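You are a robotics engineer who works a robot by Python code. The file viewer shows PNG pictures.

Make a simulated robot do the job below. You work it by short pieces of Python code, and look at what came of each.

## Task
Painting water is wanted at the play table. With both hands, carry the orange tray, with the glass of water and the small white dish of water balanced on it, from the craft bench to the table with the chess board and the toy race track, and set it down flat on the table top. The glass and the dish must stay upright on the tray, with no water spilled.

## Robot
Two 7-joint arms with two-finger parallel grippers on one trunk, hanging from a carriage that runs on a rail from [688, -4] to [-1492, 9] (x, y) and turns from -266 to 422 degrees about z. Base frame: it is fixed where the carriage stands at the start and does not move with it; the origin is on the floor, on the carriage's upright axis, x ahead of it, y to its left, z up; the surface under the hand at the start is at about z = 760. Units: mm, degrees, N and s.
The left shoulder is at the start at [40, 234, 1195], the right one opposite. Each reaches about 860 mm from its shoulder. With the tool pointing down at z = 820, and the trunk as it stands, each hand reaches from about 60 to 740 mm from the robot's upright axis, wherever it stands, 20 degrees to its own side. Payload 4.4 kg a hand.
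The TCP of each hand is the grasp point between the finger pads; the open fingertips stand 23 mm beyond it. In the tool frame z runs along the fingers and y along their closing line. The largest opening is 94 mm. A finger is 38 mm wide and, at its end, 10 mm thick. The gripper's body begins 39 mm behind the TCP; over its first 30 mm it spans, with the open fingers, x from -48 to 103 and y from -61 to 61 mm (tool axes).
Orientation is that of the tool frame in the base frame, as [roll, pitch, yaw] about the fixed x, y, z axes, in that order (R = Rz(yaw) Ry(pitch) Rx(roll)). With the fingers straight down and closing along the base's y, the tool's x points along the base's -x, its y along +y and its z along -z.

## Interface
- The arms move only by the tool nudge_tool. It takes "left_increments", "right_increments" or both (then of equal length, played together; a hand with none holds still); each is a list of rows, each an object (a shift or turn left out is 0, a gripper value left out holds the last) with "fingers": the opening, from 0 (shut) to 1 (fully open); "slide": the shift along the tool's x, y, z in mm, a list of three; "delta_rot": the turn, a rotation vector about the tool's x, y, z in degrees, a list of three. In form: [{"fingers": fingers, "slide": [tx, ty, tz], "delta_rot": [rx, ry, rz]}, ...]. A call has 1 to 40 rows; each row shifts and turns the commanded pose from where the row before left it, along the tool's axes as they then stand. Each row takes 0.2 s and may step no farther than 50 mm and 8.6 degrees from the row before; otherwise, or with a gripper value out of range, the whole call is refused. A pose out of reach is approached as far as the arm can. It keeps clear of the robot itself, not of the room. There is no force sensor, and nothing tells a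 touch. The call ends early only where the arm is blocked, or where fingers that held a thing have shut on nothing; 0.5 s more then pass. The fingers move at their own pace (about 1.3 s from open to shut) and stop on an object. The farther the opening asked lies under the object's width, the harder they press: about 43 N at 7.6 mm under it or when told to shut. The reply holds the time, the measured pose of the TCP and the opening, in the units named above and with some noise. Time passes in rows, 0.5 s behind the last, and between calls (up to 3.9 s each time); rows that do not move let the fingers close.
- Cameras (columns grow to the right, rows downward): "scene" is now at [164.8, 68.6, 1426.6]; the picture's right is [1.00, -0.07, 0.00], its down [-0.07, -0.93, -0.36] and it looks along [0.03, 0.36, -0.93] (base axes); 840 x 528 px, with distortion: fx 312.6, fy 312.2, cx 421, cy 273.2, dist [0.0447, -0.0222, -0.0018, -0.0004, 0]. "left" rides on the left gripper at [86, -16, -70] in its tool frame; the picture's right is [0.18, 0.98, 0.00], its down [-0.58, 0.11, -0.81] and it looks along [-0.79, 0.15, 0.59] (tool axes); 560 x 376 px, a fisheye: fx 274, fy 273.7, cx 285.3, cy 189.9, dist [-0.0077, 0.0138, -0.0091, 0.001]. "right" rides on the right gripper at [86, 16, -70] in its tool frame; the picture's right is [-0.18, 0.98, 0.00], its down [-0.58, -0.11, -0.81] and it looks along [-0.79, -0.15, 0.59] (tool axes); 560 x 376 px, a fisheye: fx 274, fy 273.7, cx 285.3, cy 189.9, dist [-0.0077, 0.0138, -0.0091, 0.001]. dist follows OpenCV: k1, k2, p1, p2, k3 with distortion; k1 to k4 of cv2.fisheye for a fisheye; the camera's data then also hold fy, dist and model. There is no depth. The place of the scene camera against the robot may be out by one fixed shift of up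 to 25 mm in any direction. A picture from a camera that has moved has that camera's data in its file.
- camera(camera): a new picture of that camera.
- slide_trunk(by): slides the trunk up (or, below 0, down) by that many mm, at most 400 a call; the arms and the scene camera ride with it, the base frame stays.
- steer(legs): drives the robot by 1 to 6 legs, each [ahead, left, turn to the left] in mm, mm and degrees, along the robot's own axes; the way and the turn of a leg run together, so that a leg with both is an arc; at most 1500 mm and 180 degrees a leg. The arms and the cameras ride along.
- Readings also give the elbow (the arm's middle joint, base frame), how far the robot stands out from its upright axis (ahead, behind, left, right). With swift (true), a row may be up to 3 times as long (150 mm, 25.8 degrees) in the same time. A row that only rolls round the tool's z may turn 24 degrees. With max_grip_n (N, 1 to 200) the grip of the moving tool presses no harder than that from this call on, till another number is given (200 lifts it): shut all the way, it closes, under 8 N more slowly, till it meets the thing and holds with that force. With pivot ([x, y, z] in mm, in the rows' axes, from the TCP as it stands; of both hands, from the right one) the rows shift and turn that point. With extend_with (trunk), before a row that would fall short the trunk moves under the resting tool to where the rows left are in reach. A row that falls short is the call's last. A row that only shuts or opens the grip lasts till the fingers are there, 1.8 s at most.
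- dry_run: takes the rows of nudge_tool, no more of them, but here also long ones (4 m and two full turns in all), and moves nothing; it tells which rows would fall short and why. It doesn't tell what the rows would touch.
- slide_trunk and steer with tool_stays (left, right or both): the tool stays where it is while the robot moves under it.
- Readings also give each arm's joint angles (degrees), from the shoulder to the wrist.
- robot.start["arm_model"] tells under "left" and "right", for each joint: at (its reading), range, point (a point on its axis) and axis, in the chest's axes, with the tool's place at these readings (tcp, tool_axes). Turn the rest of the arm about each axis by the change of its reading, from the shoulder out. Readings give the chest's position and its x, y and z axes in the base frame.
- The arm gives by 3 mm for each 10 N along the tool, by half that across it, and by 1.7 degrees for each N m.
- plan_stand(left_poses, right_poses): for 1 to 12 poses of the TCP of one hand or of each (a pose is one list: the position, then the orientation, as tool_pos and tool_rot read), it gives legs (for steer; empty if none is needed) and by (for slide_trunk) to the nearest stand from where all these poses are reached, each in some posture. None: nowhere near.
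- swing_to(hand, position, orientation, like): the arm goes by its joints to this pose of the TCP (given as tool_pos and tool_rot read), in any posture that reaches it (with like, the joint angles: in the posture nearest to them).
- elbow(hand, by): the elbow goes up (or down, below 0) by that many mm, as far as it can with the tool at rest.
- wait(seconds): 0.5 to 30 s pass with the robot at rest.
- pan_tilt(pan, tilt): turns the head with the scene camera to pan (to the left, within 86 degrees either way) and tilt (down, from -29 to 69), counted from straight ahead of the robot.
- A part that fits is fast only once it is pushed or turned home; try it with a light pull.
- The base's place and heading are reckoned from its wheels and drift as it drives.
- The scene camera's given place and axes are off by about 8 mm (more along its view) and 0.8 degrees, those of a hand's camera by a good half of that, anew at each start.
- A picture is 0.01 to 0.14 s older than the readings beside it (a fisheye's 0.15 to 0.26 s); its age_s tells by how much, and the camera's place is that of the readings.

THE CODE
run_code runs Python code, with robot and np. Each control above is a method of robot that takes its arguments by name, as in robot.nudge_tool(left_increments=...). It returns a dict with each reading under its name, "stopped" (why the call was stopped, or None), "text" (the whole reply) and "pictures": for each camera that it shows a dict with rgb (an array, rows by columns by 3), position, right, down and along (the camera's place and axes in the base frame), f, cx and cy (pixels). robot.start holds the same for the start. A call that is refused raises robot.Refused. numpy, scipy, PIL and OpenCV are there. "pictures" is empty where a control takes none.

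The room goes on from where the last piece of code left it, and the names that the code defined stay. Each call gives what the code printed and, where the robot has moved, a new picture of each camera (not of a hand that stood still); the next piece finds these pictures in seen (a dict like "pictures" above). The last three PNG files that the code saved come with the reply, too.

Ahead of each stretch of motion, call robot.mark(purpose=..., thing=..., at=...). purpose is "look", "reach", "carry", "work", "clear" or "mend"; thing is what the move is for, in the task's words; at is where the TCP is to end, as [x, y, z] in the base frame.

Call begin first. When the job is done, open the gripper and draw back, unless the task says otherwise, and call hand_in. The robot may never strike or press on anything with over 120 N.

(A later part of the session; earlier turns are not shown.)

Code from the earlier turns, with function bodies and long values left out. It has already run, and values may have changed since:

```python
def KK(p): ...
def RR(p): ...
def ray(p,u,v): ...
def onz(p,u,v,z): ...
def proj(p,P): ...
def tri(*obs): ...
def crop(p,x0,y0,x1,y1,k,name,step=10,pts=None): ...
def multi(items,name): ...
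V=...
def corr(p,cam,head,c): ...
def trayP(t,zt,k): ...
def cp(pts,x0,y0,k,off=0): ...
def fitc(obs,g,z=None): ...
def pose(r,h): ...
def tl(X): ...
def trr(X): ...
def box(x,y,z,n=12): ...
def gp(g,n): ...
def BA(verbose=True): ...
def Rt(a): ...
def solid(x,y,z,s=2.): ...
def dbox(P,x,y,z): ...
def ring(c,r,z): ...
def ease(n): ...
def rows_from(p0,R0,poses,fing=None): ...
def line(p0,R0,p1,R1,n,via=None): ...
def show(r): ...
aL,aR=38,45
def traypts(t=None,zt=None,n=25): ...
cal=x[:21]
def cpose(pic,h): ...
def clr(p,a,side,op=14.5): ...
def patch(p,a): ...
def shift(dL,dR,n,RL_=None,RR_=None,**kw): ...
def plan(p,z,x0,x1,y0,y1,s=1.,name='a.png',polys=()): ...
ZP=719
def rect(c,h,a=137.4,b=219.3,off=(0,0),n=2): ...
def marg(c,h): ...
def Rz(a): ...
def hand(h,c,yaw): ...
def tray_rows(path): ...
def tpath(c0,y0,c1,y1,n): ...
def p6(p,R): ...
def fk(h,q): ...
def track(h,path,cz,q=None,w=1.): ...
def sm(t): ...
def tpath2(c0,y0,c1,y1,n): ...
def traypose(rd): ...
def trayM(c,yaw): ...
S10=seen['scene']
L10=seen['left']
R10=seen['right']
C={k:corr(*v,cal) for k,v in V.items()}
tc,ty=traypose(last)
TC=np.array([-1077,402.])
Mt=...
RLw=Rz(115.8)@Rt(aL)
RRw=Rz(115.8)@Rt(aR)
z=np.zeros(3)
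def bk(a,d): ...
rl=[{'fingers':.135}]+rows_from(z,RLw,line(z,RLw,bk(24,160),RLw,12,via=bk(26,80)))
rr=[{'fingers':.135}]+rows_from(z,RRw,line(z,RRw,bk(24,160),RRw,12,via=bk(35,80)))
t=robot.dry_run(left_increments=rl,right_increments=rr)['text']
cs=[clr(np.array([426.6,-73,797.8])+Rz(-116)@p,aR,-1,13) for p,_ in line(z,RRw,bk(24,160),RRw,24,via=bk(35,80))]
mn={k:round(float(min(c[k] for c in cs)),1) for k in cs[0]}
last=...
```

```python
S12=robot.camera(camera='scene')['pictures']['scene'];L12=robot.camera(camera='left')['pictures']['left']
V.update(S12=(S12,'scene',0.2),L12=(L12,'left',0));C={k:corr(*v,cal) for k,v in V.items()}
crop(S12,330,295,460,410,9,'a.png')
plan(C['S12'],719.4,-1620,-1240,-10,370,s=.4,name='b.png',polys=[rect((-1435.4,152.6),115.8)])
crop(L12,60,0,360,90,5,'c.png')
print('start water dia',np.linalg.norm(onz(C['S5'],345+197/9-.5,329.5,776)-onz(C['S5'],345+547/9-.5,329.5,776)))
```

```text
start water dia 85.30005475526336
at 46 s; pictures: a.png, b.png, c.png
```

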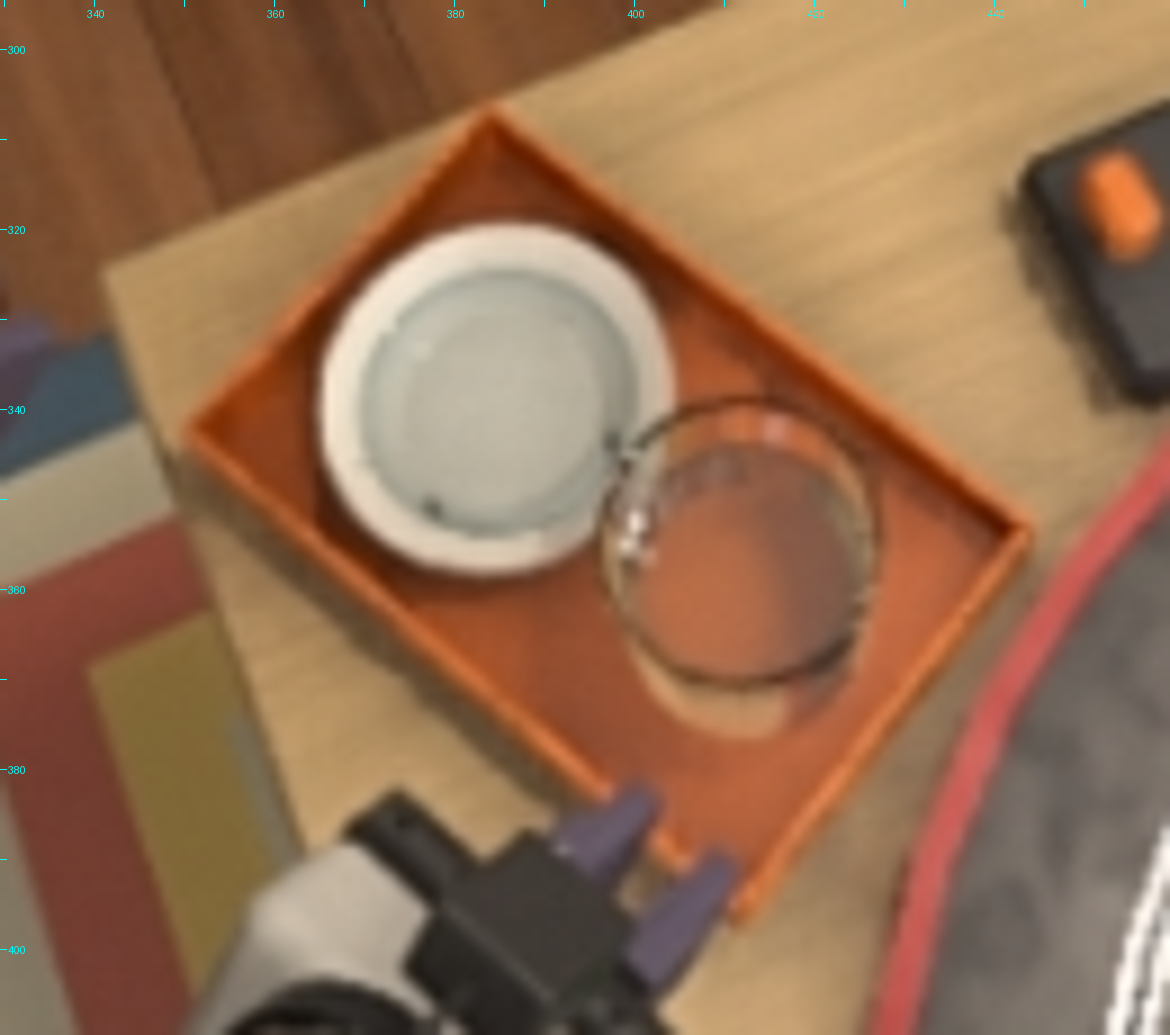

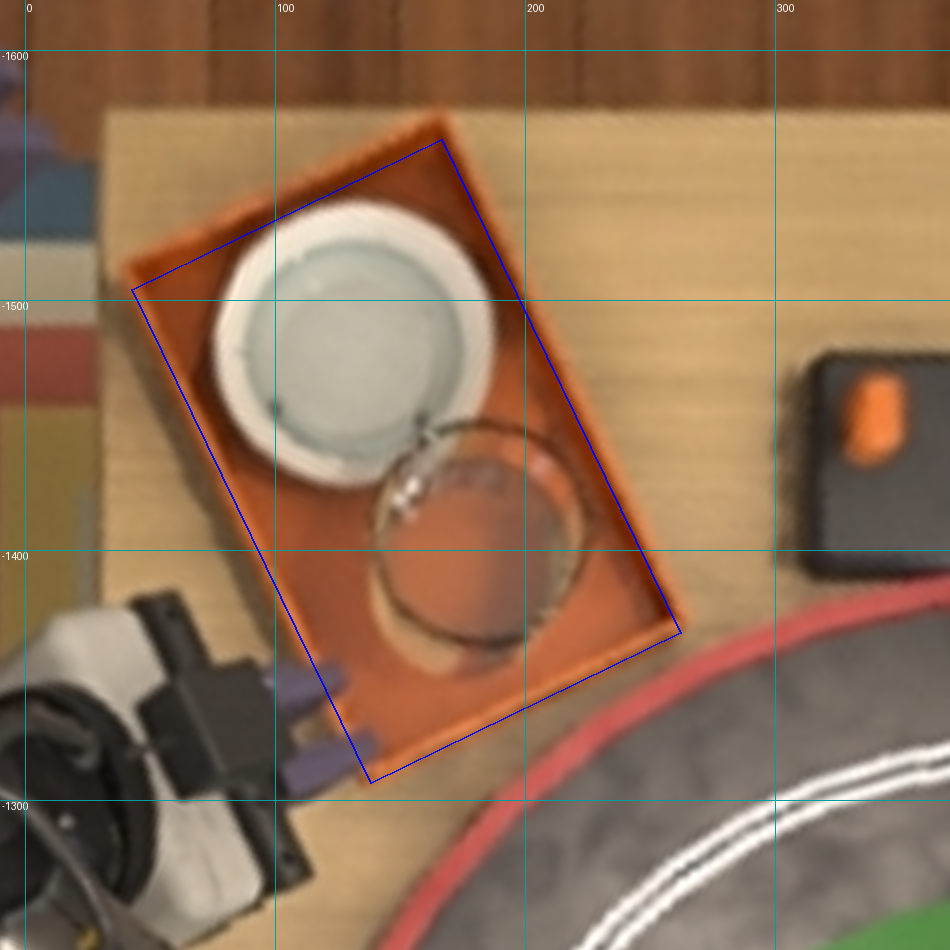

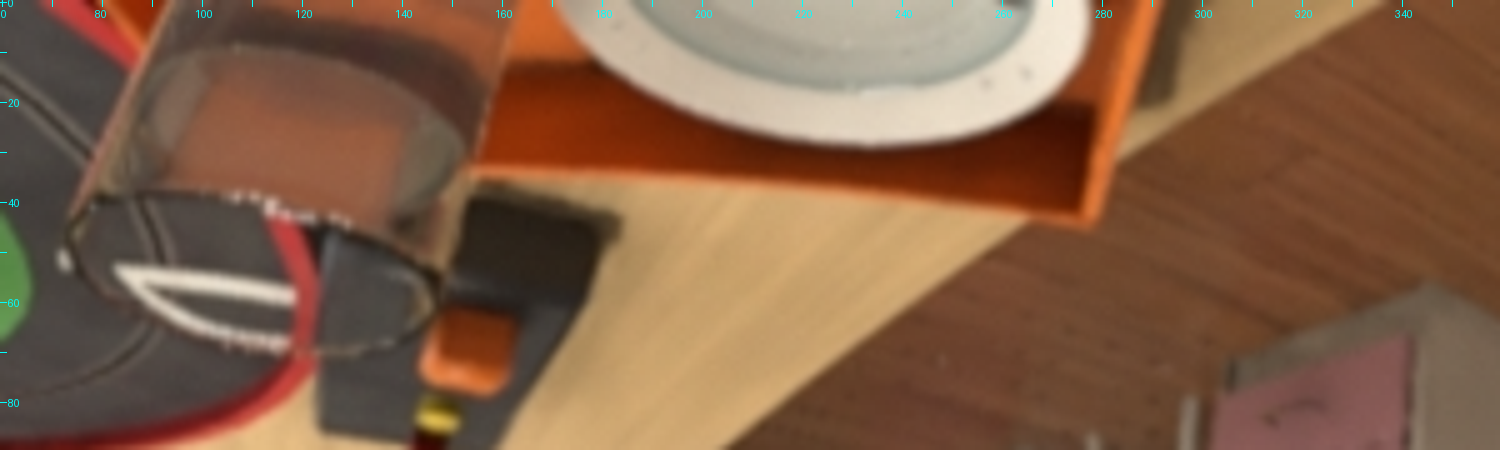

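Request:
hand_in()

```text
Handed in.
```

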